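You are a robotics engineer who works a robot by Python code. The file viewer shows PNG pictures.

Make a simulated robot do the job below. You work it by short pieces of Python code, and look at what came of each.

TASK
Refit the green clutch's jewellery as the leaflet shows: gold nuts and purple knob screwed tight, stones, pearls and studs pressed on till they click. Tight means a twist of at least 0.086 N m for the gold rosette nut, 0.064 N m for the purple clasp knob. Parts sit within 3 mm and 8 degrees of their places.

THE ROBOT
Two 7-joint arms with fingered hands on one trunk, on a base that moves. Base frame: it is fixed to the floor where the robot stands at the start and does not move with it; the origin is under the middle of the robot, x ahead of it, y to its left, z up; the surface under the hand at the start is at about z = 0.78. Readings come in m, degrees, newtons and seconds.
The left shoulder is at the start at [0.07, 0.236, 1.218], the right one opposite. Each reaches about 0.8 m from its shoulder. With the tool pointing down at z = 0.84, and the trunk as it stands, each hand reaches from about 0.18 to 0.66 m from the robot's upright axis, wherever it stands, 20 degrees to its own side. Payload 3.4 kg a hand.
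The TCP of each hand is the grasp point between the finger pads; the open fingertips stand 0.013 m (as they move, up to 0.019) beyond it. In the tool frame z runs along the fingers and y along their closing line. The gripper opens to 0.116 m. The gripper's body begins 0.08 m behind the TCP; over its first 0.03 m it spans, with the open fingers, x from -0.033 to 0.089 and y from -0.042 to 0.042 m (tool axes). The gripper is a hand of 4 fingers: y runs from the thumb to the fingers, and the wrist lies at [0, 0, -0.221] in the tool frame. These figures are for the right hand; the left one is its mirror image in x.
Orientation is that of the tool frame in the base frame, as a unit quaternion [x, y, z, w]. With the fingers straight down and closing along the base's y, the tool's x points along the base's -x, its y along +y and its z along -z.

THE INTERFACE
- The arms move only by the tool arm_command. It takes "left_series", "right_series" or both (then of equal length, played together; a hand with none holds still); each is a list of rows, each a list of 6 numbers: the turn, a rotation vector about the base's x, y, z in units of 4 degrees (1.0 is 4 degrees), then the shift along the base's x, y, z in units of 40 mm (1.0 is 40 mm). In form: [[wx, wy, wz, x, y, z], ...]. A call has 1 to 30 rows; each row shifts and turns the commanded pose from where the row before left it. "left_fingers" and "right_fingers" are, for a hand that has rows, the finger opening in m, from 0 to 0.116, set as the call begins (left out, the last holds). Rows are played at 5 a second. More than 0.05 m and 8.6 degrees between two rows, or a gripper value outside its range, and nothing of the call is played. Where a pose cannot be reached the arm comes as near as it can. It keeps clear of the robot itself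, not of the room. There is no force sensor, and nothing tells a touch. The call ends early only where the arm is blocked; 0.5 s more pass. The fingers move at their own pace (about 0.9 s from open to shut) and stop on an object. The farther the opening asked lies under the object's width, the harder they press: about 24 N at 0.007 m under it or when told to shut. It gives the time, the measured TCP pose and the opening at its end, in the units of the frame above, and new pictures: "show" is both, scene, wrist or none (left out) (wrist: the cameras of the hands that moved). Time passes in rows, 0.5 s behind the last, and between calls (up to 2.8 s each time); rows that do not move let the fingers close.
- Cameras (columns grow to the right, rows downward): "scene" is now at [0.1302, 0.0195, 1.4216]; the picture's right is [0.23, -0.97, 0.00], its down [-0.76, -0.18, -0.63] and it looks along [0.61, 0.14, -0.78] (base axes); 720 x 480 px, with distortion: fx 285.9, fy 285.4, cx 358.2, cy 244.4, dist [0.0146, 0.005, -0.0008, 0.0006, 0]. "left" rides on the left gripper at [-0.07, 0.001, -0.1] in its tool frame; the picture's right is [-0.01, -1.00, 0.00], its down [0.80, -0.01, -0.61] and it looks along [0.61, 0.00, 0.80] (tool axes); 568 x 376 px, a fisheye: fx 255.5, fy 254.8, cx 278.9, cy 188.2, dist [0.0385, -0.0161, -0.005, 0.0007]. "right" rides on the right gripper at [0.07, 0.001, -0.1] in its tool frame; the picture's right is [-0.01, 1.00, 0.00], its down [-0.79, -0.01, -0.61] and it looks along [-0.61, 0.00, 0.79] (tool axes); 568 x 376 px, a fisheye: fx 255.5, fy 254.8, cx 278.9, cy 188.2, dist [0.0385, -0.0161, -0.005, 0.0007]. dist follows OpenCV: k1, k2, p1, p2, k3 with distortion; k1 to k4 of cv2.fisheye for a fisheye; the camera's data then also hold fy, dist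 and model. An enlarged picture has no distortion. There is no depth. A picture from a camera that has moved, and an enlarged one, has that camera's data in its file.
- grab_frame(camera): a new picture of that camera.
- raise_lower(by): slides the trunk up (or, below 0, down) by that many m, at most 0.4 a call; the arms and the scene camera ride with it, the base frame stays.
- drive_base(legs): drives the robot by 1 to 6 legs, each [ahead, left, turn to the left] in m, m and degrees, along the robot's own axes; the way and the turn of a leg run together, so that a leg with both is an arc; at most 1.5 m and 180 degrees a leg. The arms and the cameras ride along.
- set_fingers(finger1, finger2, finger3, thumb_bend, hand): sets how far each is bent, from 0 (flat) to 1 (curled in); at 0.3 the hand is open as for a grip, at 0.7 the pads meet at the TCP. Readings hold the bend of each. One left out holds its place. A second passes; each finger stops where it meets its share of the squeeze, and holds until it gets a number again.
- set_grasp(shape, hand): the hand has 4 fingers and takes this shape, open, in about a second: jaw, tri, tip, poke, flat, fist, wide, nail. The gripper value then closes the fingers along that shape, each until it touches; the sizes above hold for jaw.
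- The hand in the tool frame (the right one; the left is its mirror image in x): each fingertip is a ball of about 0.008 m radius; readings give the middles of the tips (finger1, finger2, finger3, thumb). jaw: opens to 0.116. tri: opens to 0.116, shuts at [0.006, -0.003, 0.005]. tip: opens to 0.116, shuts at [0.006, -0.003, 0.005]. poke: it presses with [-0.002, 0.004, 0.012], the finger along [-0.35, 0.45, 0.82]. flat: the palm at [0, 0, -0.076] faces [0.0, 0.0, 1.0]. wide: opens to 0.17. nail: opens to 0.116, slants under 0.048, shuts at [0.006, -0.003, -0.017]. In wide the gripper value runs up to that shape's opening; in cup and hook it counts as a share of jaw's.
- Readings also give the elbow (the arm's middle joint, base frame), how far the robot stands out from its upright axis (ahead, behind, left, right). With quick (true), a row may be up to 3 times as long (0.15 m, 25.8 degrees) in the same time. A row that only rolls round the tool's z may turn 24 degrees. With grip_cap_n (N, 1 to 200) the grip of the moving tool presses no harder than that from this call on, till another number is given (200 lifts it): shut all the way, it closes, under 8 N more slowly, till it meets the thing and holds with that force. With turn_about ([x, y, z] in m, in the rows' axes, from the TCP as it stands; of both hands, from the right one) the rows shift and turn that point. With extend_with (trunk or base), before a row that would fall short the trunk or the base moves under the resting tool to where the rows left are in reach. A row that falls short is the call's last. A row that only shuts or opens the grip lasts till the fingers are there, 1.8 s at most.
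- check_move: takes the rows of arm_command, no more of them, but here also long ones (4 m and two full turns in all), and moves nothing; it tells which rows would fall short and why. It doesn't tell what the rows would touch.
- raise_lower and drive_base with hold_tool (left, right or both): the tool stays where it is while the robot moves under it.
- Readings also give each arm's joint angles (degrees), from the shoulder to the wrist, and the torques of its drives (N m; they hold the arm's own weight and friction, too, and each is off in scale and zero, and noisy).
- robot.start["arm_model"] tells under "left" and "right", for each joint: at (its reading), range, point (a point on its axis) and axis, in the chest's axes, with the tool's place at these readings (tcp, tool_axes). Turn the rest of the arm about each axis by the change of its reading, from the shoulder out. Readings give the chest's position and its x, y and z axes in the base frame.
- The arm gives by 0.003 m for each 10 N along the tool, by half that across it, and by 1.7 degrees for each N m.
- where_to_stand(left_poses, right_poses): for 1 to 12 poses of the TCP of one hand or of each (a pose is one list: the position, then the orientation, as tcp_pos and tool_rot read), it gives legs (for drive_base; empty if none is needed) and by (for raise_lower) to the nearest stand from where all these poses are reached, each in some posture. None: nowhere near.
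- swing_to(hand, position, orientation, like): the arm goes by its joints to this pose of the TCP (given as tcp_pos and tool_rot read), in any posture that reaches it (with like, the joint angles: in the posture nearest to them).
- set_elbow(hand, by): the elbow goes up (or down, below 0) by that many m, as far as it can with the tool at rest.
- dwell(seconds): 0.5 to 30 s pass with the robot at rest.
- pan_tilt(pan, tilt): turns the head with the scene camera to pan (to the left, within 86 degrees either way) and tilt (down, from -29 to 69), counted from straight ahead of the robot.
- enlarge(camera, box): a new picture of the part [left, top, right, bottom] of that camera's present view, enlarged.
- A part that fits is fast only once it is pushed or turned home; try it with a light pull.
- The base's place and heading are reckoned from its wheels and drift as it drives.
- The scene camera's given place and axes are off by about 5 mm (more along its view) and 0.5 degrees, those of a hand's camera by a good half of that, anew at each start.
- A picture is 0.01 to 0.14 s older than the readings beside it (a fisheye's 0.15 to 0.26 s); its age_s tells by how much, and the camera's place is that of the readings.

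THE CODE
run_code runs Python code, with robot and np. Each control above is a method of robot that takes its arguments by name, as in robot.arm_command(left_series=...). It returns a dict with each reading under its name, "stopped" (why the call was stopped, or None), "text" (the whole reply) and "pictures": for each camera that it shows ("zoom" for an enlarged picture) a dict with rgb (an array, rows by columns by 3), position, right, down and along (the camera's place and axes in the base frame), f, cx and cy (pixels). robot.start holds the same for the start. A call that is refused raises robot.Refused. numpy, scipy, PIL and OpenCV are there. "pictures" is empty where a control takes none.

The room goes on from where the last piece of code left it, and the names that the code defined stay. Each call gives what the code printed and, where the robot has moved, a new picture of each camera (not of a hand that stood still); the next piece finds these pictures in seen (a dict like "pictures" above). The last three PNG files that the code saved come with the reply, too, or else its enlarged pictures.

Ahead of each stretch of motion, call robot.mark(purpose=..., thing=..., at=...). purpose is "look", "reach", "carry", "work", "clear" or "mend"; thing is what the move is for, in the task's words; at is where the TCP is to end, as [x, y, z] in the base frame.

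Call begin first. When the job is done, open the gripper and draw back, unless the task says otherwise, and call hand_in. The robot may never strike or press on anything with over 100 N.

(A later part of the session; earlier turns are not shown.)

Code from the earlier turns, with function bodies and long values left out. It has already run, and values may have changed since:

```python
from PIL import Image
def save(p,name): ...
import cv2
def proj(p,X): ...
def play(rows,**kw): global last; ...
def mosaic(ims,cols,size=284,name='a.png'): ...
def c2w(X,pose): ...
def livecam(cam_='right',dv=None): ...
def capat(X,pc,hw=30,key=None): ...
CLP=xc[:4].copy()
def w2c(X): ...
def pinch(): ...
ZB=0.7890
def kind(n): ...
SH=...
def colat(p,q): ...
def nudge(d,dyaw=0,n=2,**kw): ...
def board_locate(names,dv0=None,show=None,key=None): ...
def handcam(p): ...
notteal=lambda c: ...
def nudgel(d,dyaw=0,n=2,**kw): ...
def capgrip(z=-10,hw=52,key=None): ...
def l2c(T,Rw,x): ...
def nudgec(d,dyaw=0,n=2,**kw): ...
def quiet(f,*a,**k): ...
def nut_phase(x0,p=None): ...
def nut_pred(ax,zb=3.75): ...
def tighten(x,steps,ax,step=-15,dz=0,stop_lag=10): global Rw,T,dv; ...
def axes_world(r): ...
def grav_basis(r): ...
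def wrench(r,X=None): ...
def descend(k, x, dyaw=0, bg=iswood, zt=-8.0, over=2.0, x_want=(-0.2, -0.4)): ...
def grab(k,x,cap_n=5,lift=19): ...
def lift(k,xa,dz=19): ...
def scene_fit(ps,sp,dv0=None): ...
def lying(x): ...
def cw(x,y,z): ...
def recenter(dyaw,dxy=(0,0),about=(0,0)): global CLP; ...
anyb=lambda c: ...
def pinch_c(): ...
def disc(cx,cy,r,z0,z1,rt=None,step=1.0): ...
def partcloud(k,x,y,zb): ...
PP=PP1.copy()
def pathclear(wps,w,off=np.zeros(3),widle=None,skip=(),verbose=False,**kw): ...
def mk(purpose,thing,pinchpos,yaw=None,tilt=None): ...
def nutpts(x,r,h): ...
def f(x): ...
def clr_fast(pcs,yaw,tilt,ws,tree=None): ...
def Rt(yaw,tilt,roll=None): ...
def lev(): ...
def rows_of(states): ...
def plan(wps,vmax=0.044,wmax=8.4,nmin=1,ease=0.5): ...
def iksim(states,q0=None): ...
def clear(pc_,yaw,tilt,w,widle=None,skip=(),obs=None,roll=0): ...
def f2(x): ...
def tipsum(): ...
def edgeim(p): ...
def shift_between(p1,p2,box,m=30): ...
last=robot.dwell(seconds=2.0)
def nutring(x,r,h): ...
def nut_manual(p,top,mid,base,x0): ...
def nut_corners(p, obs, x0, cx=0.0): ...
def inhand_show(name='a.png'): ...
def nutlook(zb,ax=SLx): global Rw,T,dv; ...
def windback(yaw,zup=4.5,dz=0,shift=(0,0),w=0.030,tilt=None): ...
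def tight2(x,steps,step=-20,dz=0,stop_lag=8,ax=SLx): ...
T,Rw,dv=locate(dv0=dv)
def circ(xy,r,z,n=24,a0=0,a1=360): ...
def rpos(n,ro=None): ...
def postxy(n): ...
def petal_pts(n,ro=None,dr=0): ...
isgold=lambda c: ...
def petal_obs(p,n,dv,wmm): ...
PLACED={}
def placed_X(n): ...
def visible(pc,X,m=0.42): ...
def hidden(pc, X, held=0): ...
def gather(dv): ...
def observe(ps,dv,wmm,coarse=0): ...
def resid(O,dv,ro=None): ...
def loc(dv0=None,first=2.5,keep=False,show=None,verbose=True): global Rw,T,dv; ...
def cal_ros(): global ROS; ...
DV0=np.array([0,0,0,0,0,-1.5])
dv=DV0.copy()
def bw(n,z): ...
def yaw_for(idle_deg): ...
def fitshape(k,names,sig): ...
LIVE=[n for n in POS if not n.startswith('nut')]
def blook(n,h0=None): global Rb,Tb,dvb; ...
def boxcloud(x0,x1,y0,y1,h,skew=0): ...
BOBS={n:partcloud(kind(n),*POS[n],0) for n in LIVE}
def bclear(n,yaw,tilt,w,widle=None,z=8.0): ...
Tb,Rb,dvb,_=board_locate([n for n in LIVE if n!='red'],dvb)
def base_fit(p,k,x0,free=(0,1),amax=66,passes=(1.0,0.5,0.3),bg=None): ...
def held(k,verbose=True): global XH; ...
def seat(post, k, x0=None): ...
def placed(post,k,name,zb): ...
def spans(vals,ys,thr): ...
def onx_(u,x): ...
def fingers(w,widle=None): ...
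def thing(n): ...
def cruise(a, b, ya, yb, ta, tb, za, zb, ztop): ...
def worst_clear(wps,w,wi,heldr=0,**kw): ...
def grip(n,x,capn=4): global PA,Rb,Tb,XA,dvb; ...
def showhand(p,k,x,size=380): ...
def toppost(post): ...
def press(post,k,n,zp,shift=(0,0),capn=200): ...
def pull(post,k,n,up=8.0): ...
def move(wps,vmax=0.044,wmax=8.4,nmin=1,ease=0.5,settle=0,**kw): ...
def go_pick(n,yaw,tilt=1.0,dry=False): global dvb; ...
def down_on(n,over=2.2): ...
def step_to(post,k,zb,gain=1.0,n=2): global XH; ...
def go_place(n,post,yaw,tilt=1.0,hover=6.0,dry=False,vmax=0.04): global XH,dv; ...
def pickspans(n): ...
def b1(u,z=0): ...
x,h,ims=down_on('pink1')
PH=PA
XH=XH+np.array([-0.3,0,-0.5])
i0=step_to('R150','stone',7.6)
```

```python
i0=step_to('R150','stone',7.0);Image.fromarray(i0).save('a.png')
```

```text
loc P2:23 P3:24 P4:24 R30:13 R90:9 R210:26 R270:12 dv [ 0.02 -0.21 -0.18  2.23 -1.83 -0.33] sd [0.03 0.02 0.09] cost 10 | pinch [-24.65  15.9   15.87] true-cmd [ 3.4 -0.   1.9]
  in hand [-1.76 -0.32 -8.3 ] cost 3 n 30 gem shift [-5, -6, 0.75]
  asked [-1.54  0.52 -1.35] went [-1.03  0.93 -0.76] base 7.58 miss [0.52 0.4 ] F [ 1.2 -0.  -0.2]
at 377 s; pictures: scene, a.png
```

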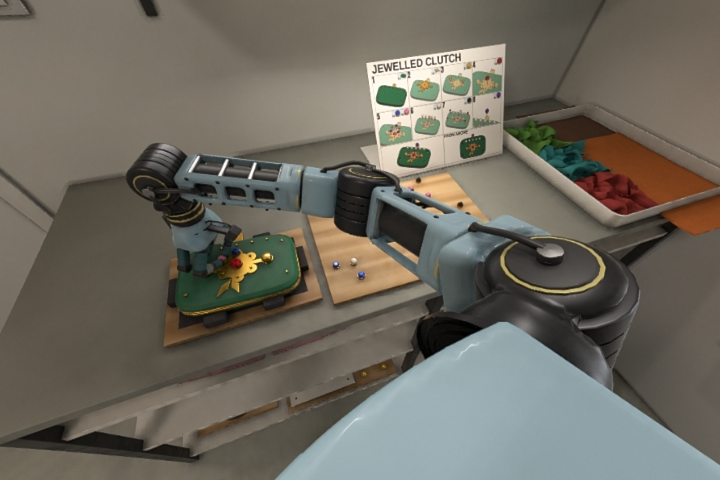

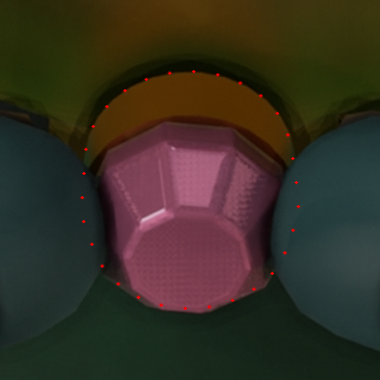

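```python
def press(post,k,n,zp,capn=12):
    mk('work',thing(n),cw(*postxy(post),zp+2))
    sh=postxy(post)-l2c(T,Rw,XH)[:2];d=zp-pinch_c()[2];nudgec([sh[0],sh[1],d],n=4,settle=1,right_fingers=0.0,grip_cap_n=capn);tipsum();print('  F',wrench(last)[:3].round(1))
    loc(first=1.5);return seat(post,k)
h0,i0=press('R150','stone','pink1',8.3);Image.fromarray(i0).save('a.png')
```

```text
t 377.6 op 7.1 gap1 9.4 (mid 0.6) z1 -19.6 -19.0 | gap2 -4.7 z2 -18.5 -18.8
  F [-2.3  1.4 -5.3]
loc P2:24 P3:24 P4:24 FL:19 R30:12 R90:9 R210:23 R270:12 dv [ 0.1  -0.11 -0.21  2.77 -0.75 -1.02] sd [0.03 0.02 0.05] cost 13 | pinch [-25.71  15.07  11.6 ] true-cmd [2.9 0.5 5.2]
  seat: base height 4.44 side miss -0.41 cost 4 n 30
at 378 s; pictures: scene, right, a.png
```

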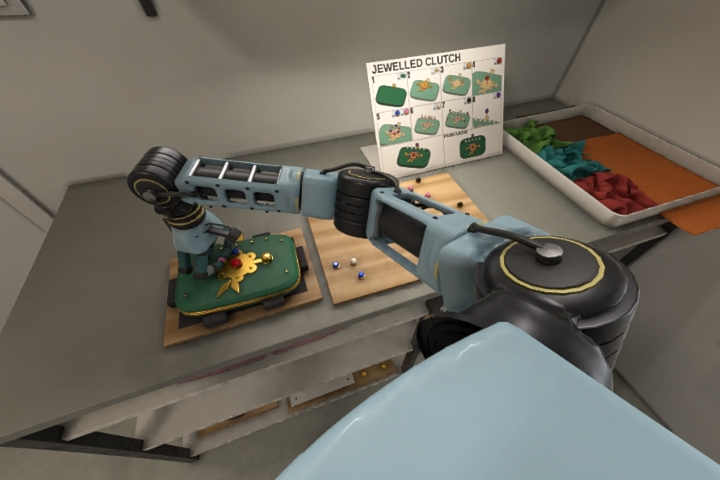

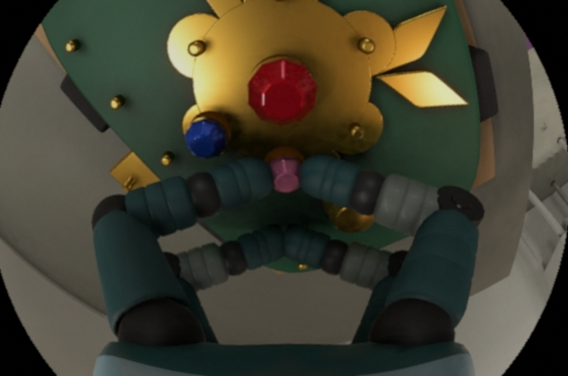

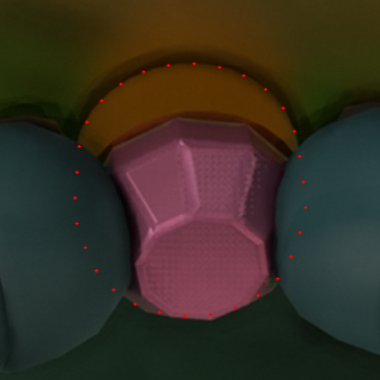

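```python
nudgec([0.3,0.7,-2.0],n=2,settle=1);tipsum();print(wrench(last));loc(first=1.5);h0,i0=seat('R150','stone');Image.fromarray(i0).save('a.png')
```

```text
t 378.3 op 7.7 gap1 7.9 (mid -0.2) z1 -19.2 -19.0 | gap2 -4.7 z2 -18.5 -18.8
[-0.8894  0.5788 -8.2243  0.0247]
loc P2:24 P3:24 P4:24 FL:19 R30:12 R90:9 R210:23 R270:13 dv [ 0.16 -0.17 -0.21  3.49 -2.57 -0.66] sd [0.03 0.02 0.05] cost 18 | pinch [-25.39  15.33  10.43] true-cmd [2.5 0.5 6. ]
  seat: base height 4.03 side miss 0.10 cost 4 n 30
at 378 s; pictures: scene, a.png
```

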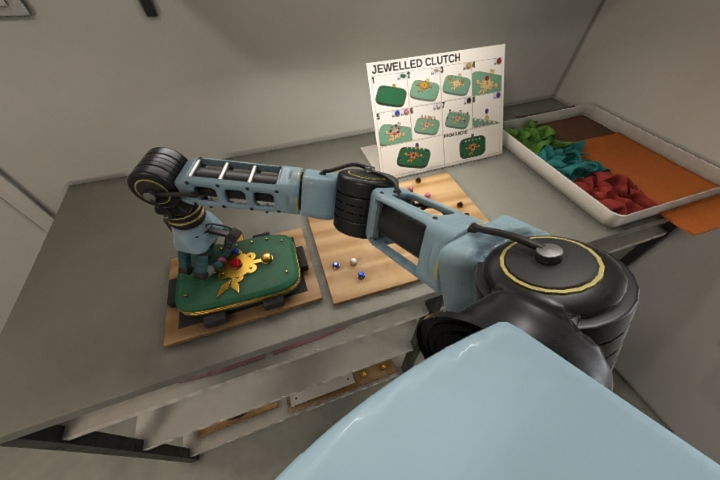

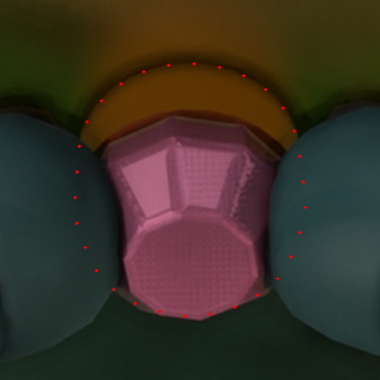

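```python
def pull(post,k,zp):
    # zp: height of the pinch at which the tips have slid off
    play([[0]*6]*1,right_fingers=0.0,grip_cap_n=3);tipsum();z=w2c(pinch())[0][2]
    nudge([0,0,zp-2.0-z],n=4,settle=1);tipsum();loc(first=1.5);return seat(post,k)
h0,i0=pull('R150','stone',17.0);Image.fromarray(i0).save('a.png')
placed('R150','stone','pink1',3.7);pickspans('blue2');pickspans('blue3')
```

```text
t 379.1 op 7.6 gap1 9.1 (mid 0.0) z1 -18.9 -19.0 | gap2 -3.9 z2 -18.2 -17.9
  t 380.7 op 5.2 gap1 6.9 (mid 0.5) z1 -18.3 -18.5 | gap2 -2.8 z2 -18.2 -18.2
loc P2:23 P3:24 P4:24 R30:14 R90:9 R210:26 R270:12 dv [ 0.06 -0.2  -0.14  2.57 -1.34 -1.46] sd [0.04 0.03 0.1 ] cost 11 | pinch [-24.88  16.11  17.66] true-cmd [ 3.3 -0.   2.7]
  seat: base height 4.03 side miss 0.15 cost 4 n 30
blue2 [(-35, -30), (25, 150), (200, 210)]
blue3 [(70, 75), (125, 255)]
at 381 s; pictures: scene, right, a.png
```

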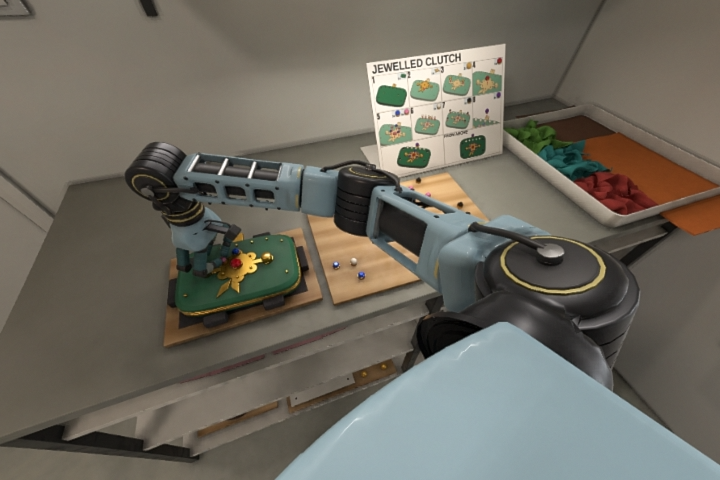

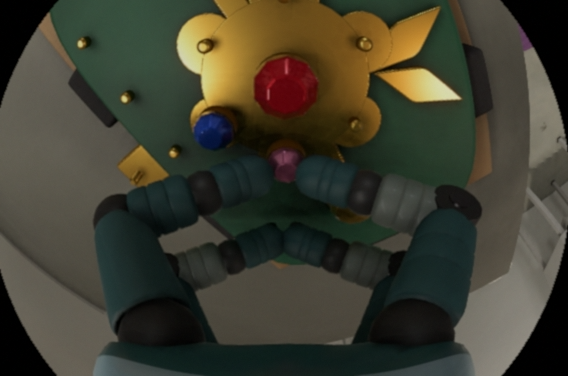

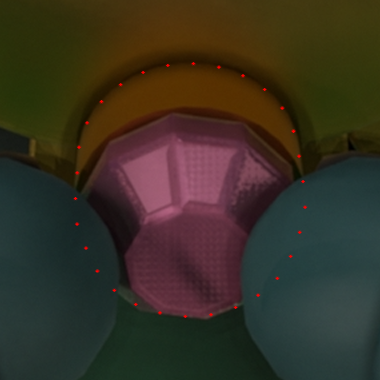

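```python
blk=[b1(u,20) for u in[(33,282),(52,279),(70,352),(50,358)]];print(np.round(blk))
BOBS['railblock']=boxcloud(int(min(b[0] for b in blk)),int(max(b[0] for b in blk)),min(b[1] for b in blk),max(b[1] for b in blk),22)
side=c2w(np.array([[118,y,z] for y in range(-78,79,2) for z in range(-40,-3,2)])*1e-3,CLP);BOBS['railclutch']=(side-[0,0,ZB])*1000
def grip(n,x,capn=4):
    global Tb,Rb,dvb,XA,PA,XH,PH
    k=kind(n);play([[0]*6]*6,right_fingers=0.0,grip_cap_n=capn);tipsum();h=7.2
    try:
        oth=[m for m in LIVE if m!=n];Tb,Rb,dvb,ps_=board_locate(oth,dvb);hm=((Tb+Rb@PP)[2]-ZB)*1000;w={0:0,1:0.25,2:0.6}.get(len(ps_),0.8);h=w*hm+(1-w)*7.2
    except Exception as e: print('no landmarks')
    PA=capgrip(hw=62);XA,c,m=base_fit(PA,k,[x[0],0,-h],passes=(1.8,0.8,0.4,0.3));print('  on board',XA.round(2),'cost %.0f'%c,m)
    XH=XA+[0,0,-0.8];PH=PA;return h,c
def do_pick(n,yaw,tilt=1.0):
    go_pick(n,yaw,tilt);assert not last['stopped']
    x,h,ims=down_on(n)
    if abs(x[0])>1.3 or abs(x[1])>2.6 or h>8.9:
        assert h<10.5,'too high'
        nudgel([x[0]*1.1,x[1]*0.7,-1.0 if h>8.9 else 0],n=1,settle=1);x,im,h=blook(n);print('  F',wrench(last)[:3].round(1))
    assert abs(x[0])<1.8 and h<9.1
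    h,c=grip(n,x);ims.append(showhand(PA,kind(n),XA));mosaic(ims,3,380)
    assert h<8.3 and abs(XA[0])<2.3 and c<25
    return ims
print(bclear('blue2',90,1,24),bclear('blue2',100,1,24))
ims=do_pick('blue2',92)
ims.append(go_place('blue2','R210',122));mosaic(ims,4,380)
```

```text
[[637. 340.]
 [636. 327.]
 [573. 324.]
 [572. 338.]]
(14.7, 'railblock') (4.3, 'railblock')
(8, [-2.0, 10.0, 20.0, 20.0, 18.0, 21.0, 20.0, 24.0, 10.0], 'ik 0.00', 'j7', array([103.,  76.]))
board ['pearl4', 'blue2', 'blue3'] dv [ 0.1   0.03  0.17 -1.65 -0.66 -0.95] height 23.2 +-0.3 pinch-cmd [-2.9  2.   2.4]
fit stone [ -0.07   2.99 -23.24   0.     0.03   0.  ] n 43 cost 6.2
  F [ 0.4 -0.4 -6.1]
  t 384.5 op 23.7 gap1 22.6 (mid 0.4) z1 -16.9 -17.6 | gap2 25.0 z2 -17.8 -16.8
board ['pearl4', 'blue2', 'blue3'] dv [ 0.11 -0.04  0.21 -0.73 -0.47 -0.46] height 7.6 +-0.2 pinch-cmd [-2.1  1.6  4.3]
fit stone [-0.67 -1.09 -7.86  0.   -0.08 -0.02] n 43 cost 10.1
  t 386.1 op 7.6 gap1 12.2 (mid 0.6) z1 -17.4 -18.3 | gap2 -3.1 z2 -18.0 -17.7
board ['pearl4', 'blue3'] dv [ 0.06 -0.03  0.   -1.74 -0.87 -2.54] height 6.6 +-0.3 pinch-cmd [-1.2  1.9  3.3]
  on board [-0.58 -0.66 -6.87] cost 2 30
(9, [14.0, 17.0, 24.0, 21.0, 23.0, 19.0, 22.0, 17.0, 17.0, -0.0], 'ik 0.00', 'j7', array([75., 52.]))
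  t 389.5 op 6.4 gap1 12.2 (mid 0.6) z1 -17.4 -18.3 | gap2 -3.1 z2 -18.0 -17.7
loc P0:24 P1:24 P2:23 R90:26 R150:13 R210:7 R270:12 R330:26 dv [ 0.44  0.08 -0.36  4.2  -1.95 -2.05] sd [0.03 0.03 0.15] cost 14 | pinch [-27.6  -12.04  21.88] true-cmd [4.6 1.5 2.2]
  in hand [-0.58 -0.79 -7.64] cost 6 n 30 gem shift [5, -5, 0.7]
  base [-27.78 -13.07  14.26] miss [-0.88  1.86]
at 390 s; pictures: scene, right, a.png
```

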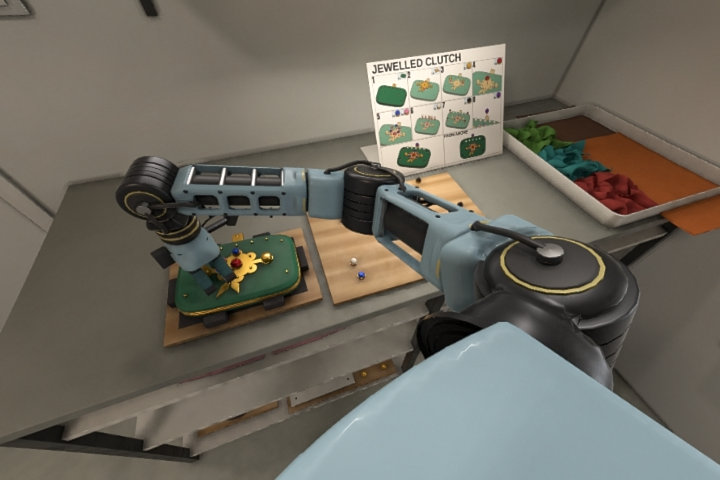

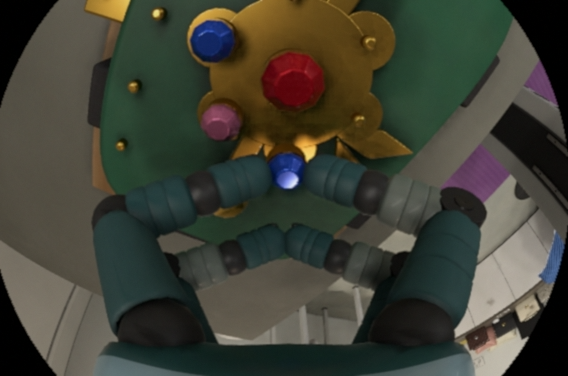

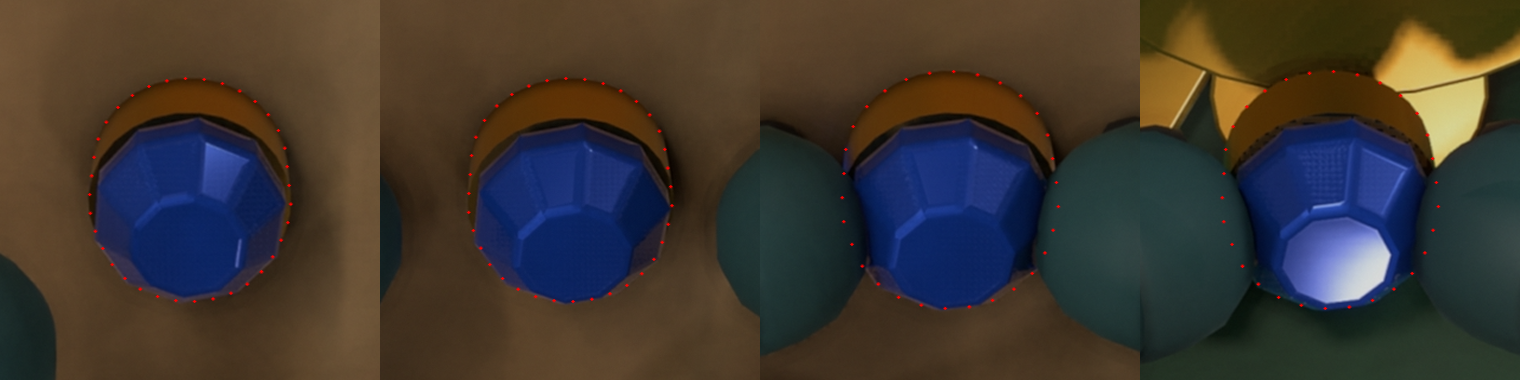

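```python
def align(n,post):
    k=kind(n);top=toppost(post);ims=[step_to(post,k,top+0.9,gain=0.8)]
    for i in range(5):
        b=l2c(T,Rw,XH);m=np.linalg.norm(b[:2]-postxy(post))
        if m<0.55 and b[2]<top+1.3 or m<0.95 and b[2]<top-0.7:return ims[-1]
        z=min(b[2]-0.6,top-1.4) if m<1.4 else min(b[2]-0.3,top-0.3)
        ims.append(step_to(post,k,max(z,top-2.2)))
    raise RuntimeError('not aligned')
def home(n,post,extra=0):
    k=kind(n);z0=toppost(post)-5.3
    h,i0=press(post,k,n,z0+2.7-extra)
    for i in range(2):
        if h<z0+0.62:break
        nudge([0,0,-1.6],n=2,settle=1);print('  F',wrench(last)[:3].round(1));loc(first=1.5);h,i0=seat(post,k)
    assert h<z0+0.8,'not flush'
    h2,i1=pull(post,k,z0+13.3);assert h2<z0+0.9,'came loose'
    placed(post,k,n,max(z0,0));return [i0,i1]
ims=[align('blue2','R210')];mosaic(ims,3,380)
ims+=home('blue2','R210');mosaic(ims,3,380)
pickspans('pink3');pickspans('pink2')
```

```text
loc P0:24 P1:24 P2:23 R90:21 R150:11 R270:13 R330:26 dv [ 0.37 -0.1  -0.31  4.12 -2.45 -1.78] sd [0.03 0.03 0.15] cost 12 | pinch [-26.52 -13.34  18.47] true-cmd [4.8 1.1 3.2]
  in hand [-0.58 -0.47 -8.15] cost 3 n 30 gem shift [-5, -8, 0.76]
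  asked [ 0.7  -1.49 -4.36] went [ 1.08 -1.3  -3.41] base 10.33 miss [0.04 0.84] F [-0.1  0.1 -0.9]
loc P0:24 P1:24 P2:23 R90:18 R150:10 R270:12 R330:26 dv [ 0.36  0.07 -0.27  3.21 -2.15 -0.57] sd [0.02 0.03 0.16] cost 10 | pinch [-25.99 -15.01  15.79] true-cmd [4.  0.5 3.2]
  in hand [-0.58 -0.4  -8.08] cost 3 n 30 gem shift [-5, -7, 0.76]
  asked [-0.04 -0.84 -2.73] went [ 0.53 -1.67 -2.69] base 7.71 miss [ 0.53 -0.77] F [-0.5  0.1 -0.6]
  t 392.3 op 6.1 gap1 8.1 (mid 1.1) z1 -19.1 -19.8 | gap2 -4.4 z2 -17.8 -18.4
  F [ -0.3   0.1 -10.6]
loc P0:24 P1:24 P2:23 NL:24 R90:18 R150:10 R270:13 R330:26 dv [ 0.4   0.11 -0.37  4.01 -3.99 -1.16] sd [0.02 0.02 0.05] cost 17 | pinch [-26.59 -14.03  10.45] true-cmd [4.2 0.6 7.3]
  seat: base height 3.61 side miss -0.06 cost 11 n 30
  t 393.1 op 6.8 gap1 9.0 (mid 0.6) z1 -19.1 -19.0 | gap2 -3.6 z2 -17.8 -17.6
  t 394.5 op 4.9 gap1 8.0 (mid 1.5) z1 -18.1 -17.4 | gap2 -2.2 z2 -17.3 -17.6
loc P0:24 P1:24 P2:24 R90:19 R150:11 R270:12 R330:26 dv [ 0.44  0.03 -0.38  3.43 -2.81 -1.76] sd [0.02 0.03 0.15] cost 13 | pinch [-26.73 -13.84  16.2 ] true-cmd [4.4 0.7 1.2]
  seat: base height 4.37 side miss -0.09 cost 11 n 29
pink3 [(-40, -15), (105, 125), (145, 265), (275, 285)]
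pink2 [(20, 25), (150, 160)]
at 395 s; pictures: scene, right, a.png
```

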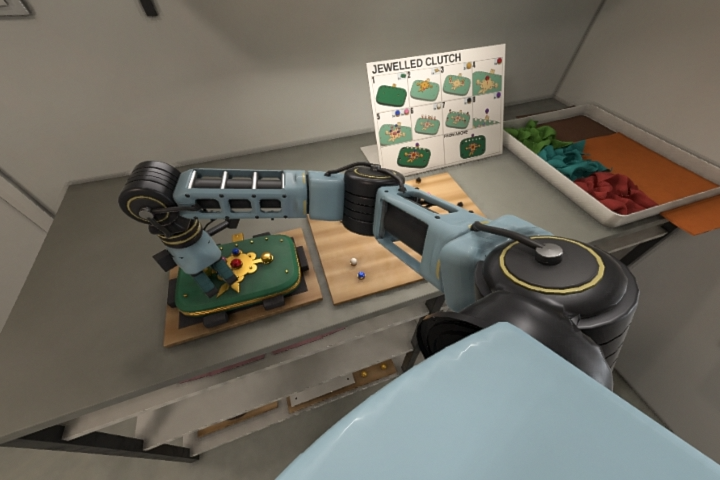

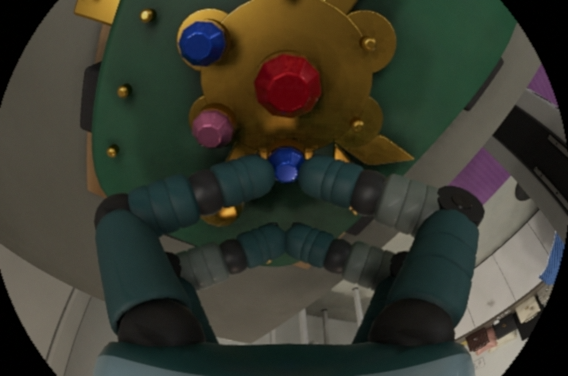

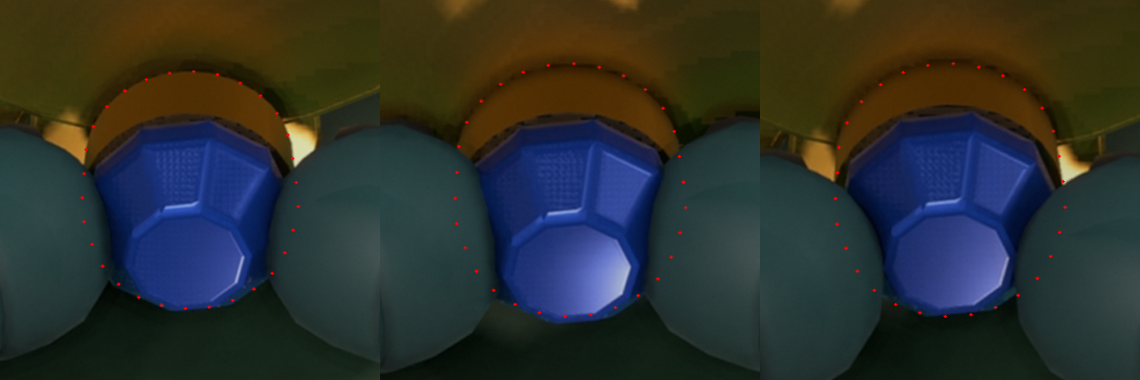

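```python
print([(y,bclear('pink3',y,1,24)) for y in(150,160,170,180)])
go_pick('pink3',165,dry=True)
ims=do_pick('pink3',165)
ims.append(go_place('pink3','R270',181));mosaic(ims,4,380)
```

```text
[(150, (6.1, 'pink2')), (160, (9.6, 'black3')), (170, (6.1, 'black3')), (180, (12.3, 'black3'))]
(18, [2.0, 11.0, 18.0, 19.0, 21.0, 23.0, 22.0, 36.0, 50.0, 64.0, 69.0, 64.0, 73.0, 77.0, 62.0, 51.0, 35.0, 22.0, 8.0], 'ik 0.00', 'j7', array([ 51., -61.]))
(18, [2.0, 11.0, 18.0, 19.0, 21.0, 23.0, 22.0, 36.0, 50.0, 64.0, 69.0, 64.0, 73.0, 77.0, 62.0, 51.0, 35.0, 22.0, 8.0], 'ik 0.00', 'j7', array([ 51., -61.]))
board ['pearl2', 'pearl3', 'pink2', 'pink3', 'black1', 'black4'] dv [ 0.44  0.17  0.27  1.13 -0.99 -1.3 ] height 22.8 +-0.1 pinch-cmd [2.2 1.9 2. ]
fit stone [ -1.87   0.08 -22.39   0.     0.03  -0.09] n 47 cost 12.5
  F [ 0.2  0.3 -4.4]
  t 400.4 op 23.5 gap1 24.5 (mid -0.0) z1 -17.7 -17.4 | gap2 24.5 z2 -16.5 -17.4
board ['pearl3', 'pink2', 'pink3'] dv [ 0.21 -0.02  0.21  1.99 -1.05 -0.57] height 8.1 +-0.2 pinch-cmd [2.1 2.8 3.9]
fit stone [ 0.07 -0.93 -7.84 -0.   -0.04 -0.04] n 47 cost 11.9
  t 402.0 op 7.3 gap1 12.0 (mid 0.4) z1 -17.8 -17.9 | gap2 -2.2 z2 -18.6 -18.7
board ['pearl3', 'pink2'] dv [ 0.1  -0.    0.12  0.34 -0.02 -0.58] height 7.5 +-0.3 pinch-cmd [2.1 3.1 3.3]
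  on board [-0.18 -0.73 -7.4 ] cost 5 30
(17, [12.0, 27.0, 42.0, 58.0, 67.0, 77.0, 78.0, 70.0, 72.0, 69.0, 56.0, 45.0, 33.0, 21.0, 18.0, 24.0, 17.0, 0.0], 'ik 0.00', 'j7', array([-60.,  -1.]))
  t 406.9 op 6.3 gap1 9.9 (mid 1.5) z1 -17.8 -18.7 | gap2 -2.2 z2 -18.6 -18.7
loc FL:24 FR:24 NL:24 NR:24 R30:26 R150:21 R210:12 R330:26 dv [ 0.41  0.23 -0.22  4.24 -0.76 -1.96] sd [0.02 0.03 0.04] cost 21 | pinch [ -0.2  -25.61  23.63] true-cmd [7.3 0.1 3.4]
  in hand [-0.18 -0.59 -9.3 ] cost 4 n 30 gem shift [-1, -12, 0.72]
  base [  0.33 -25.9   14.32] miss [0.35 4.58]
at 407 s; pictures: scene, right, a.png
```

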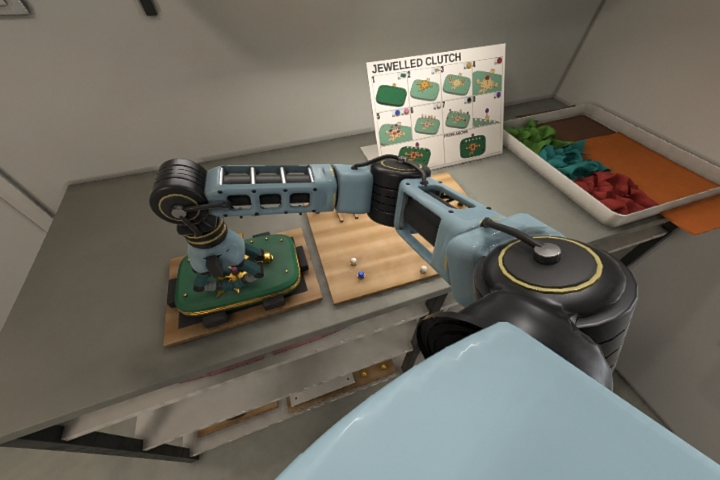

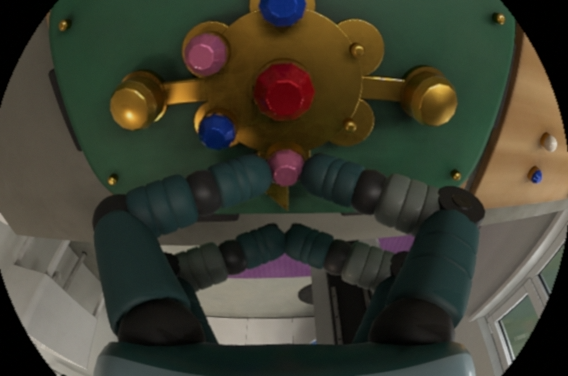

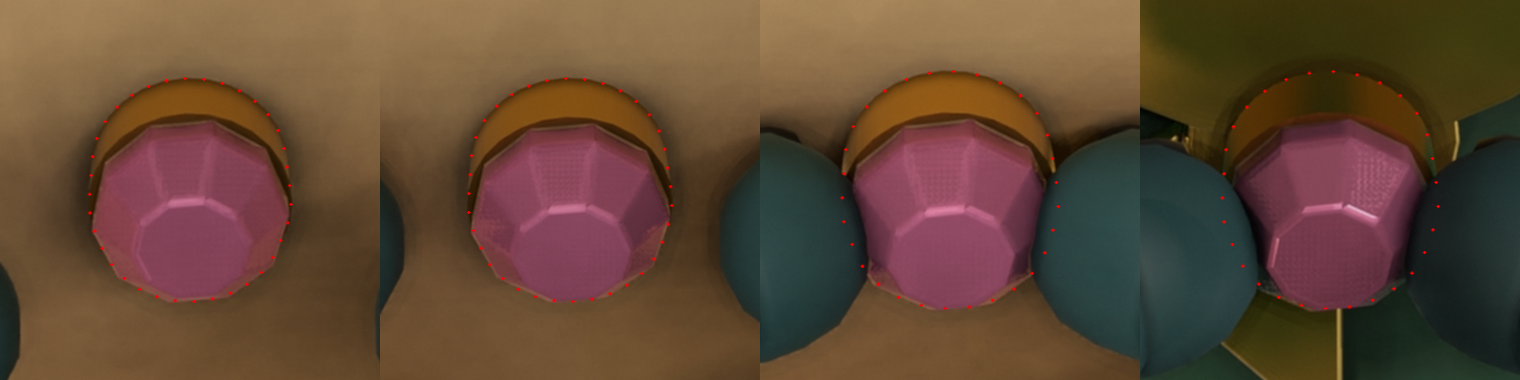

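```python
ims=[step_to('R270','stone',10.0,gain=0.92)]
def align2(n,post):
    k=kind(n);top=toppost(post);ims=[]
    for i in range(5):
        b=l2c(T,Rw,XH);m=np.linalg.norm(b[:2]-postxy(post))
        if m<0.55 and b[2]<top+1.3 or m<0.95 and b[2]<top-0.7:return ims
        z=min(b[2]-0.6,top-1.4) if m<1.4 else min(b[2]-0.3,top-0.3)
        ims.append(step_to(post,k,max(z,top-2.2)));assert last['right_opening']>0.003
    raise RuntimeError('not aligned')
ims+=align2('pink3','R270');mosaic(ims,3,380)
```

```text
loc FL:24 FR:24 NL:24 NR:24 R30:26 R150:21 R210:12 R330:26 dv [ 0.37  0.19 -0.3   5.32 -1.33 -1.46] sd [0.01 0.03 0.04] cost 27 | pinch [ -0.83 -29.88  17.77] true-cmd [7.2 0.4 1.9]
  in hand [-0.18 -0.57 -9.34] cost 3 n 30 gem shift [-1, -12, 0.73]
  asked [-0.32 -4.22 -4.32] went [-0.63 -4.27 -5.85] base 8.43 miss [-0.3   0.31] F [-0.2 -0.3  0.1]
at 408 s; pictures: scene, right, a.png
```

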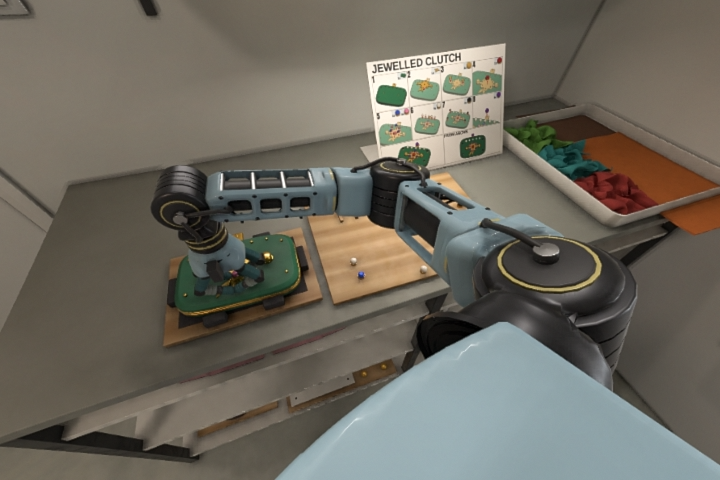

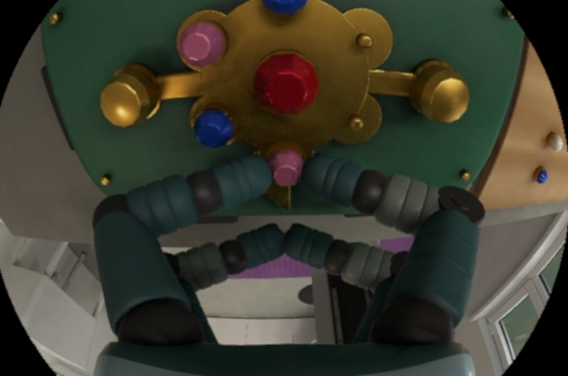

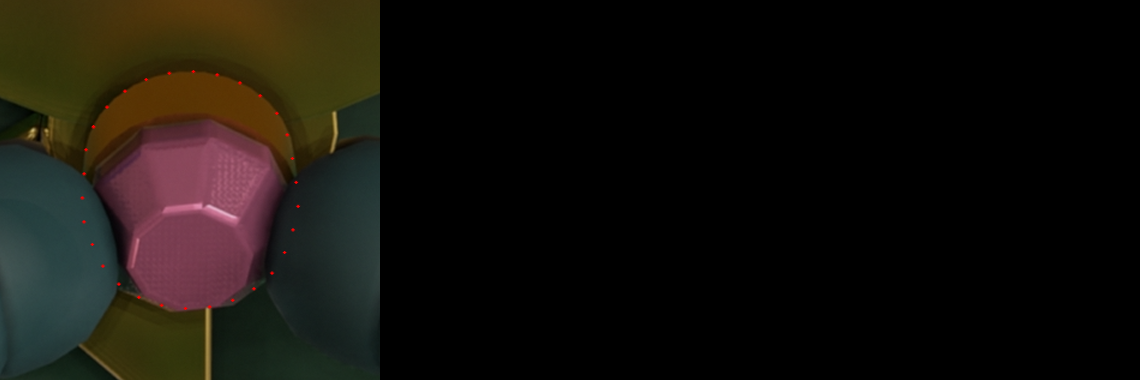

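```python
def ballh(): 
    t=np.array(last['right_fingertips'])*1000;return pinch_c()[2]-(t[0,2]+t[3,2])/2-17
def home(n,post,over=5.6,capn=12):
    k=kind(n);z0=toppost(post)-5.3
    h,i0=press(post,k,n,z0-XH[2]-over,capn)
    for i in range(2):
        if h<z0+0.62:break
        nudge([0,0,-1.6],n=2,settle=1);print('  F',wrench(last)[:3].round(1));loc(first=1.5);h,i0=seat(post,k)
    assert h<z0+0.8,'not flush'
    print('  tips above the base %.1f'%(ballh()-z0))
    if ballh()-z0>10.3:
        nudge([0,0,1.0],n=1,right_fingers=0.016);loc(first=1.5);print('  tips above the base %.1f'%(ballh()-z0));play([[0]*6]*1,right_fingers=0.0,grip_cap_n=3)
    h2,i1=pull(post,k,z0+13.3);mosaic([i0,i1],2,380);assert h2<z0+0.9,'came loose'
    placed(post,k,n,max(z0,0));return [i0,i1]
ims=home('pink3','R270');pickspans('blue3');pickspans('pink2')
```

```text
t 408.9 op 5.9 gap1 8.9 (mid 0.8) z1 -18.0 -18.4 | gap2 -3.7 z2 -17.3 -18.7
  F [ -1.9   0.4 -11.3]
loc FL:24 NR:24 R30:26 R150:19 R210:10 R330:18 dv [ 0.02 -0.37 -0.19  4.69 -2.3  -2.97] sd [0.03 0.03 0.16] cost 18 | pinch [ -1.   -31.15  12.45] true-cmd [6.3 0.9 6.9]
  seat: base height 3.99 side miss 0.13 cost 6 n 30
  tips above the base 9.9
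  t 409.3 op 5.9 gap1 8.9 (mid 0.8) z1 -18.0 -18.4 | gap2 -3.7 z2 -17.3 -18.7
  t 410.8 op 3.9 gap1 6.3 (mid -0.0) z1 -19.0 -16.3 | gap2 -2.7 z2 -18.2 -18.7
loc FL:24 FR:24 NL:24 NR:24 R30:26 R150:23 R210:12 R330:26 dv [ 0.42  0.26 -0.22  5.47 -0.28 -1.78] sd [0.01 0.03 0.04] cost 29 | pinch [ -0.78 -32.11  17.55] true-cmd [5.3 0.6 2.6]
  seat: base height 4.46 side miss -0.02 cost 6 n 30
blue3 [(70, 75), (125, 255)]
pink2 [(20, 25), (150, 160), (200, 205), (235, 250)]
at 411 s; pictures: scene, right, a.png
```

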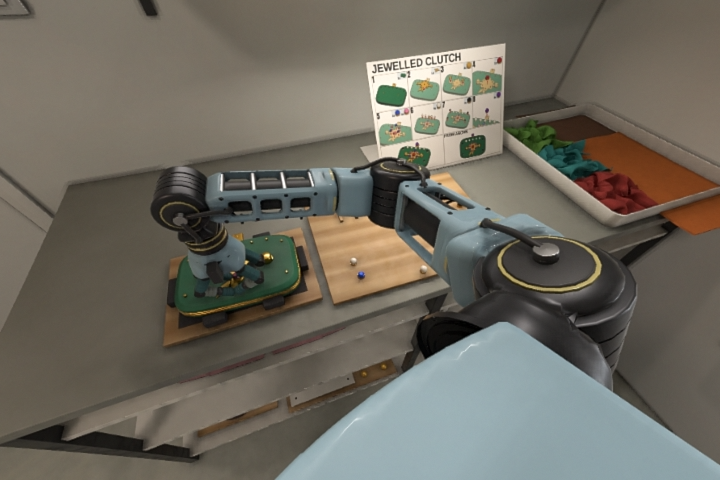

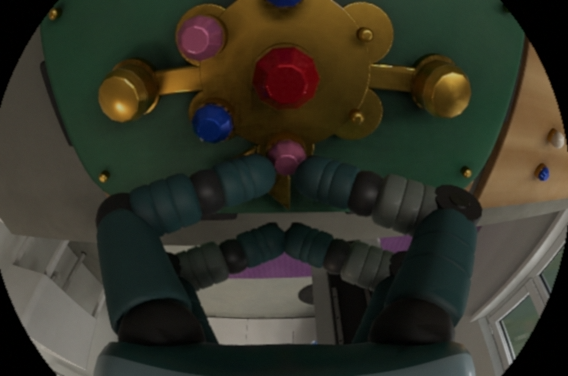

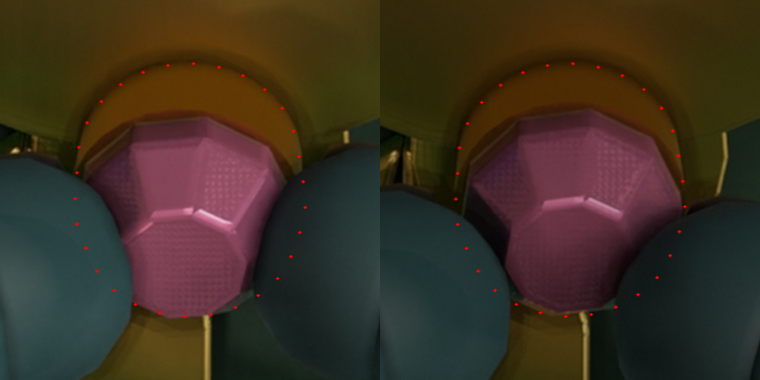

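```python
GEMV=[]
def gem_views():
    pc=livecam(dv=dv)
    for n,(k,zb) in PLACED.items():
        X=cw(*postxy(n),zb+7)
        if visible(pc,X,0.5) and not any(hidden(pc,X+d) for d in np.array([[0,0,0],[.006,0,0],[-.006,0,0],[0,.006,0],[0,-.006,0]])):
            GEMV.append((n,capat(X,pc,hw=int(np.clip((0.021 if k=='red' else 0.016)/np.linalg.norm(X-pc['position'])*265,24,70))),dv.copy()))
gem_views();print([g[0] for g in GEMV])
OFC=np.array([-.0053,-.0006,-.0025])
print([(y,bclear('blue3',y,1,24)) for y in(190,205,220,235)])
ims=do_pick('blue3',218)
ims.append(go_place('blue3','R330',240));mosaic(ims,4,380);gem_views()
```

```text
['C', 'R150', 'R210']
[(190, (28.3, 'pearl4')), (205, (24.1, 'pearl4')), (220, (18.9, 'pearl4')), (235, (12.8, 'pearl4'))]
(9, [3.0, 13.0, 24.0, 31.0, 30.0, 29.0, 41.0, 38.0, 24.0, 8.0], 'ik 0.00', 'j7', array([ -2., -50.]))
board ['pearl4', 'blue3', 'black4', 'knob'] dv [-0.1   0.32  0.42 -0.24  2.45 -2.74] height 24.1 +-0.3 pinch-cmd [2.9 6.1 3.3]
fit stone [ -4.37  -1.2  -24.19   0.    -0.05  -0.02] n 44 cost 9.6
  F [-0.7 -1.5 -6.2]
  t 415.5 op 24.9 gap1 22.2 (mid -0.6) z1 -18.1 -17.7 | gap2 24.3 z2 -18.2 -17.4
board ['pearl4', 'blue3', 'black4'] dv [-0.05  0.19  0.34 -0.45  1.31 -1.9 ] height 7.0 +-0.2 pinch-cmd [2.2 5.4 4.5]
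fit stone [ 0.92 -0.14 -7.05 -0.   -0.01 -0.05] n 36 cost 8.2
  t 417.1 op 8.4 gap1 10.7 (mid 0.4) z1 -19.5 -18.7 | gap2 -2.6 z2 -18.0 -17.8
board ['pearl4', 'black4'] dv [-0.26  0.11  0.34  0.25  0.43 -2.01] height 5.7 +-0.3 pinch-cmd [2.  4.3 3.3]
  on board [ 1.72  1.04 -6.29] cost 15 24
(8, [26.0, 28.0, 36.0, 54.0, 37.0, 28.0, 25.0, 18.0, 0.0], 'ik 0.00', 'j7', array([-50., -64.]))
  t 419.3 op 6.4 gap1 9.2 (mid 0.0) z1 -16.5 -17.6 | gap2 -3.4 z2 -18.0 -17.8
loc P2:23 P3:24 P4:24 R30:26 R90:22 R210:21 R330:10 dv [-0.26  1.19 -0.42  4.11 -0.74 -0.48] sd [0.04 0.03 0.15] cost 25 | pinch [ 27.61 -14.19  24.04] true-cmd [6.1 1.9 4.4]
  in hand [ 1.72  1.36 -7.37] cost 16 n 26 gem shift [5, -15, 0.83]
  base [ 25.54 -14.63  16.65] miss [-1.35  0.34]
at 419 s; pictures: scene, right, a.png
```

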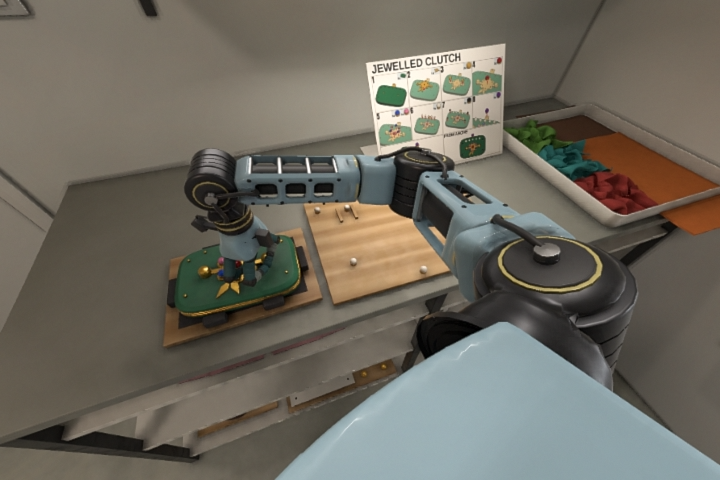

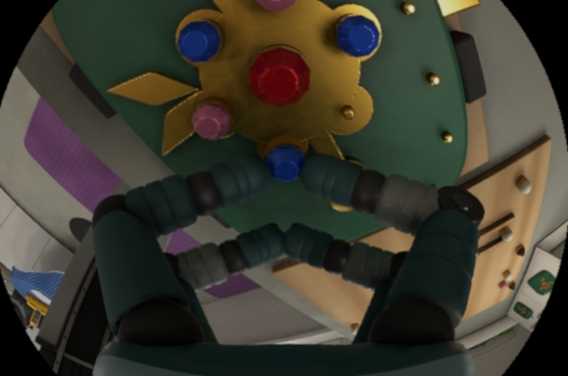

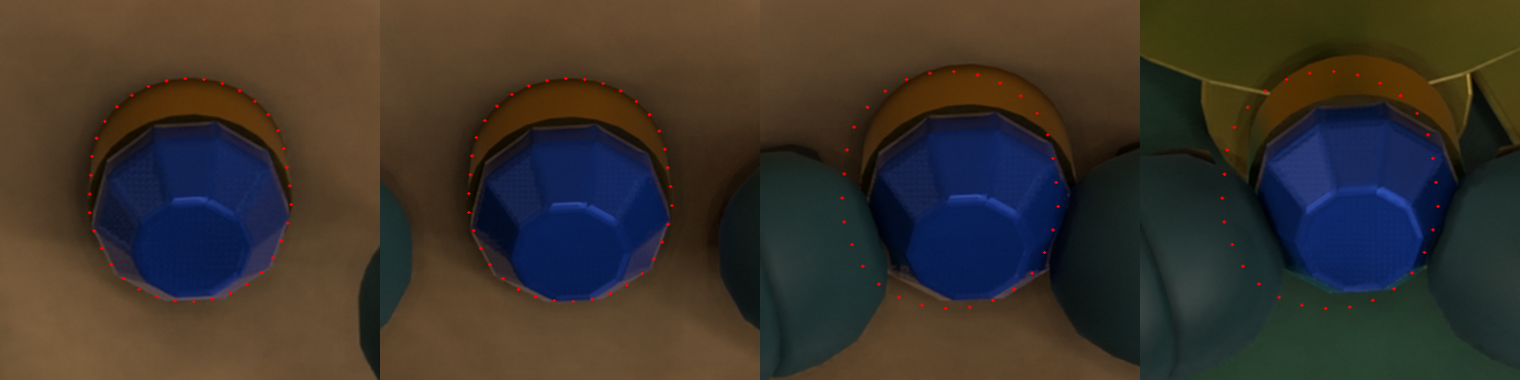

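```python
def base_multi(p,k,x0,free):
    best=None
    for d0 in(-1.5,0,1.5):
        for d1 in((-2,-1,0,1,2) if free[1]==1 else (-3,-1.5,0,1.2)):
            x=np.array(x0[:3],float)
            if free==(0,1):x[0]+=d1;x[1]+=d0
            else:x[1]+=d0;x[2]+=d1
            x,c,n=base_fit(p,k,x,free=free,passes=(0.9,0.5,0.3))
            ph=handcam(p);a=np.radians(np.linspace(-60,60,25));R_=SH[k][0]-0.9;col=colat(p,proj(ph,(np.c_[R_*np.cos(a),R_*np.sin(a),0*a+0.8]+x)*1e-3))
            sc=c+(30-n)*1.0+10*(1-((col[:,0]>col[:,2]*1.5)&(col[:,1]>col[:,2]*1.2)).mean())
            if best is None or sc<best[0]-1e-6:best=(sc,x,c,n)
    return best[1:]
def scale_between(p1,p2,k,x1):
    ph=handcam(p1);c=proj(ph,(x1+[0,0,6])*1e-3)[0];kk=p1['f']/np.linalg.norm(ph['position'])*1e-3;hw=int(5.0*kk);hh=int((SH[k][0]+2.5)*kk)
    e1=edgeim(p1);e2=edgeim(p2);out=[]
    for s in np.arange(0.95,1.031,0.005):
        M=np.array([[s,0,(1-s)*c[0]],[0,s,(1-s)*c[1]]]);w=cv2.warpAffine(e1,M,e1.shape[::-1]);i,j=int(c[0]),int(c[1]);m=32
        r=cv2.matchTemplate(e2[j-hh-m:j+hh+m,i-hw-m:i+hw+m],w[j-hh:j+hh,i-hw:i+hw],cv2.TM_CCOEFF_NORMED);out.append((round(float(r.max()),3),round(float(s),3),np.array(np.unravel_index(r.argmax(),r.shape))-m))
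    return sorted(out,key=lambda o:-o[0])[:3]
XA,c,m=base_multi(PA,'stone',[1.5,-0.5,-6.9],(0,1));print(XA,c,m)
p=capgrip(hw=62);x,c,m=base_multi(p,'stone',XA,(1,2));print(x,c,m);print(scale_between(PA,p,'stone',XA))
ps=livecam('scene');q=capat(pinch(),ps,hw=22);save(q,'b.png');mosaic([showhand(PA,'stone',XA),showhand(p,'stone',x)],2,380)
```

```text
[ 1.9367 -0.3163 -6.9   ] 2.871922411549856 30
[ 1.9367 -0.5604 -9.5315] 4.069226514529388 30
[(0.823, 0.995, array([-15,   5])), (0.823, 1.005, array([-15,   5])), (0.821, 1.0, array([-15,   5]))]
at 419 s; pictures: b.png, a.png
```

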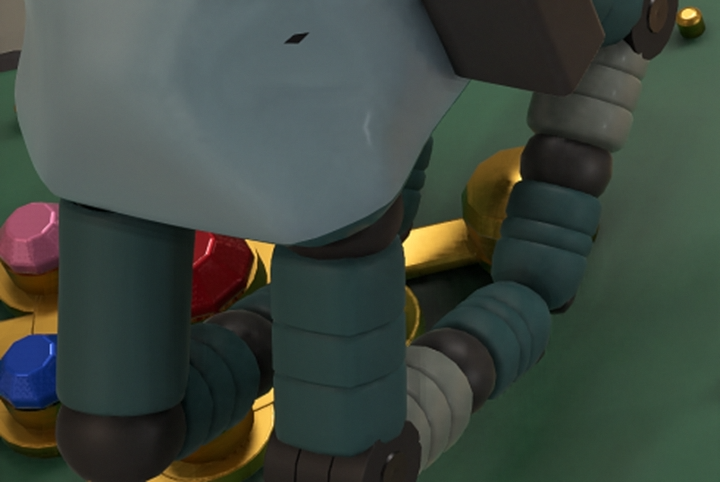

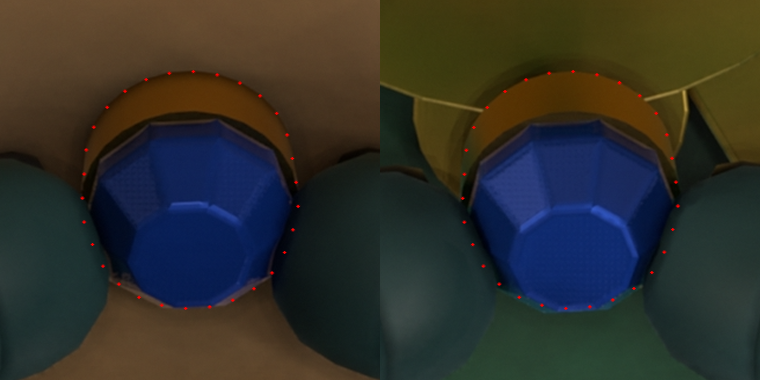

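```python
SKIP=set()
_gather=gather
def gather(dv): return [g for g in _gather(dv) if g[1] not in SKIP]
SKIP={'R330'}
def held(k,verbose=True):
    p=capgrip(hw=62);x,c,n=base_multi(p,k,XH,(1,2));sh=shift_between(PH,p,(215,215,355,385))
    if verbose:print('  in hand',x.round(2),'cost %.0f n %d'%(c,n),'gem shift',[int(sh[0]),int(sh[1]),sh[2]])
    return p,x,c,n
XH=np.array([2.8,-0.56,-8.15]);p,XH,c,m=held('stone');loc(dv0=DV0+[0,0,0,4,0,0],show='b.png');print(l2c(T,Rw,XH)-np.r_[postxy('R330'),0])
ims=[step_to('R330','stone',10.0,gain=0.9)];mosaic(ims,1,380)
```

```text
in hand [ 2.8  -0.5  -7.74] cost 2 n 30 gem shift [5, -15, 0.83]
loc P2:24 P3:24 P4:24 R30:26 R90:23 R210:21 dv [-0.29  1.26 -0.42  4.13 -0.75 -0.4 ] sd [0.04 0.04 0.16] cost 22 | pinch [ 27.61 -14.15  24.1 ] true-cmd [6.1 1.9 4.5]
[-1.306   2.5153 16.2894]
loc P2:24 P3:24 P4:24 R30:26 R90:9 R210:20 dv [-0.29  0.95 -0.26  6.32  0.68  0.17] sd [0.03 0.03 0.15] cost 16 | pinch [ 28.17 -16.36  16.95] true-cmd [6.1 2.5 3.6]
  in hand [ 2.8  -0.49 -7.81] cost 1 n 30 gem shift [5, -15, 0.81]
  asked [ 1.18 -2.26 -6.29] went [ 0.56 -2.21 -7.15] base 9.08 miss [-0.79  0.33] F [-0.1  0.7 -0.6]
at 420 s; pictures: scene, right, b.png, a.png
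```

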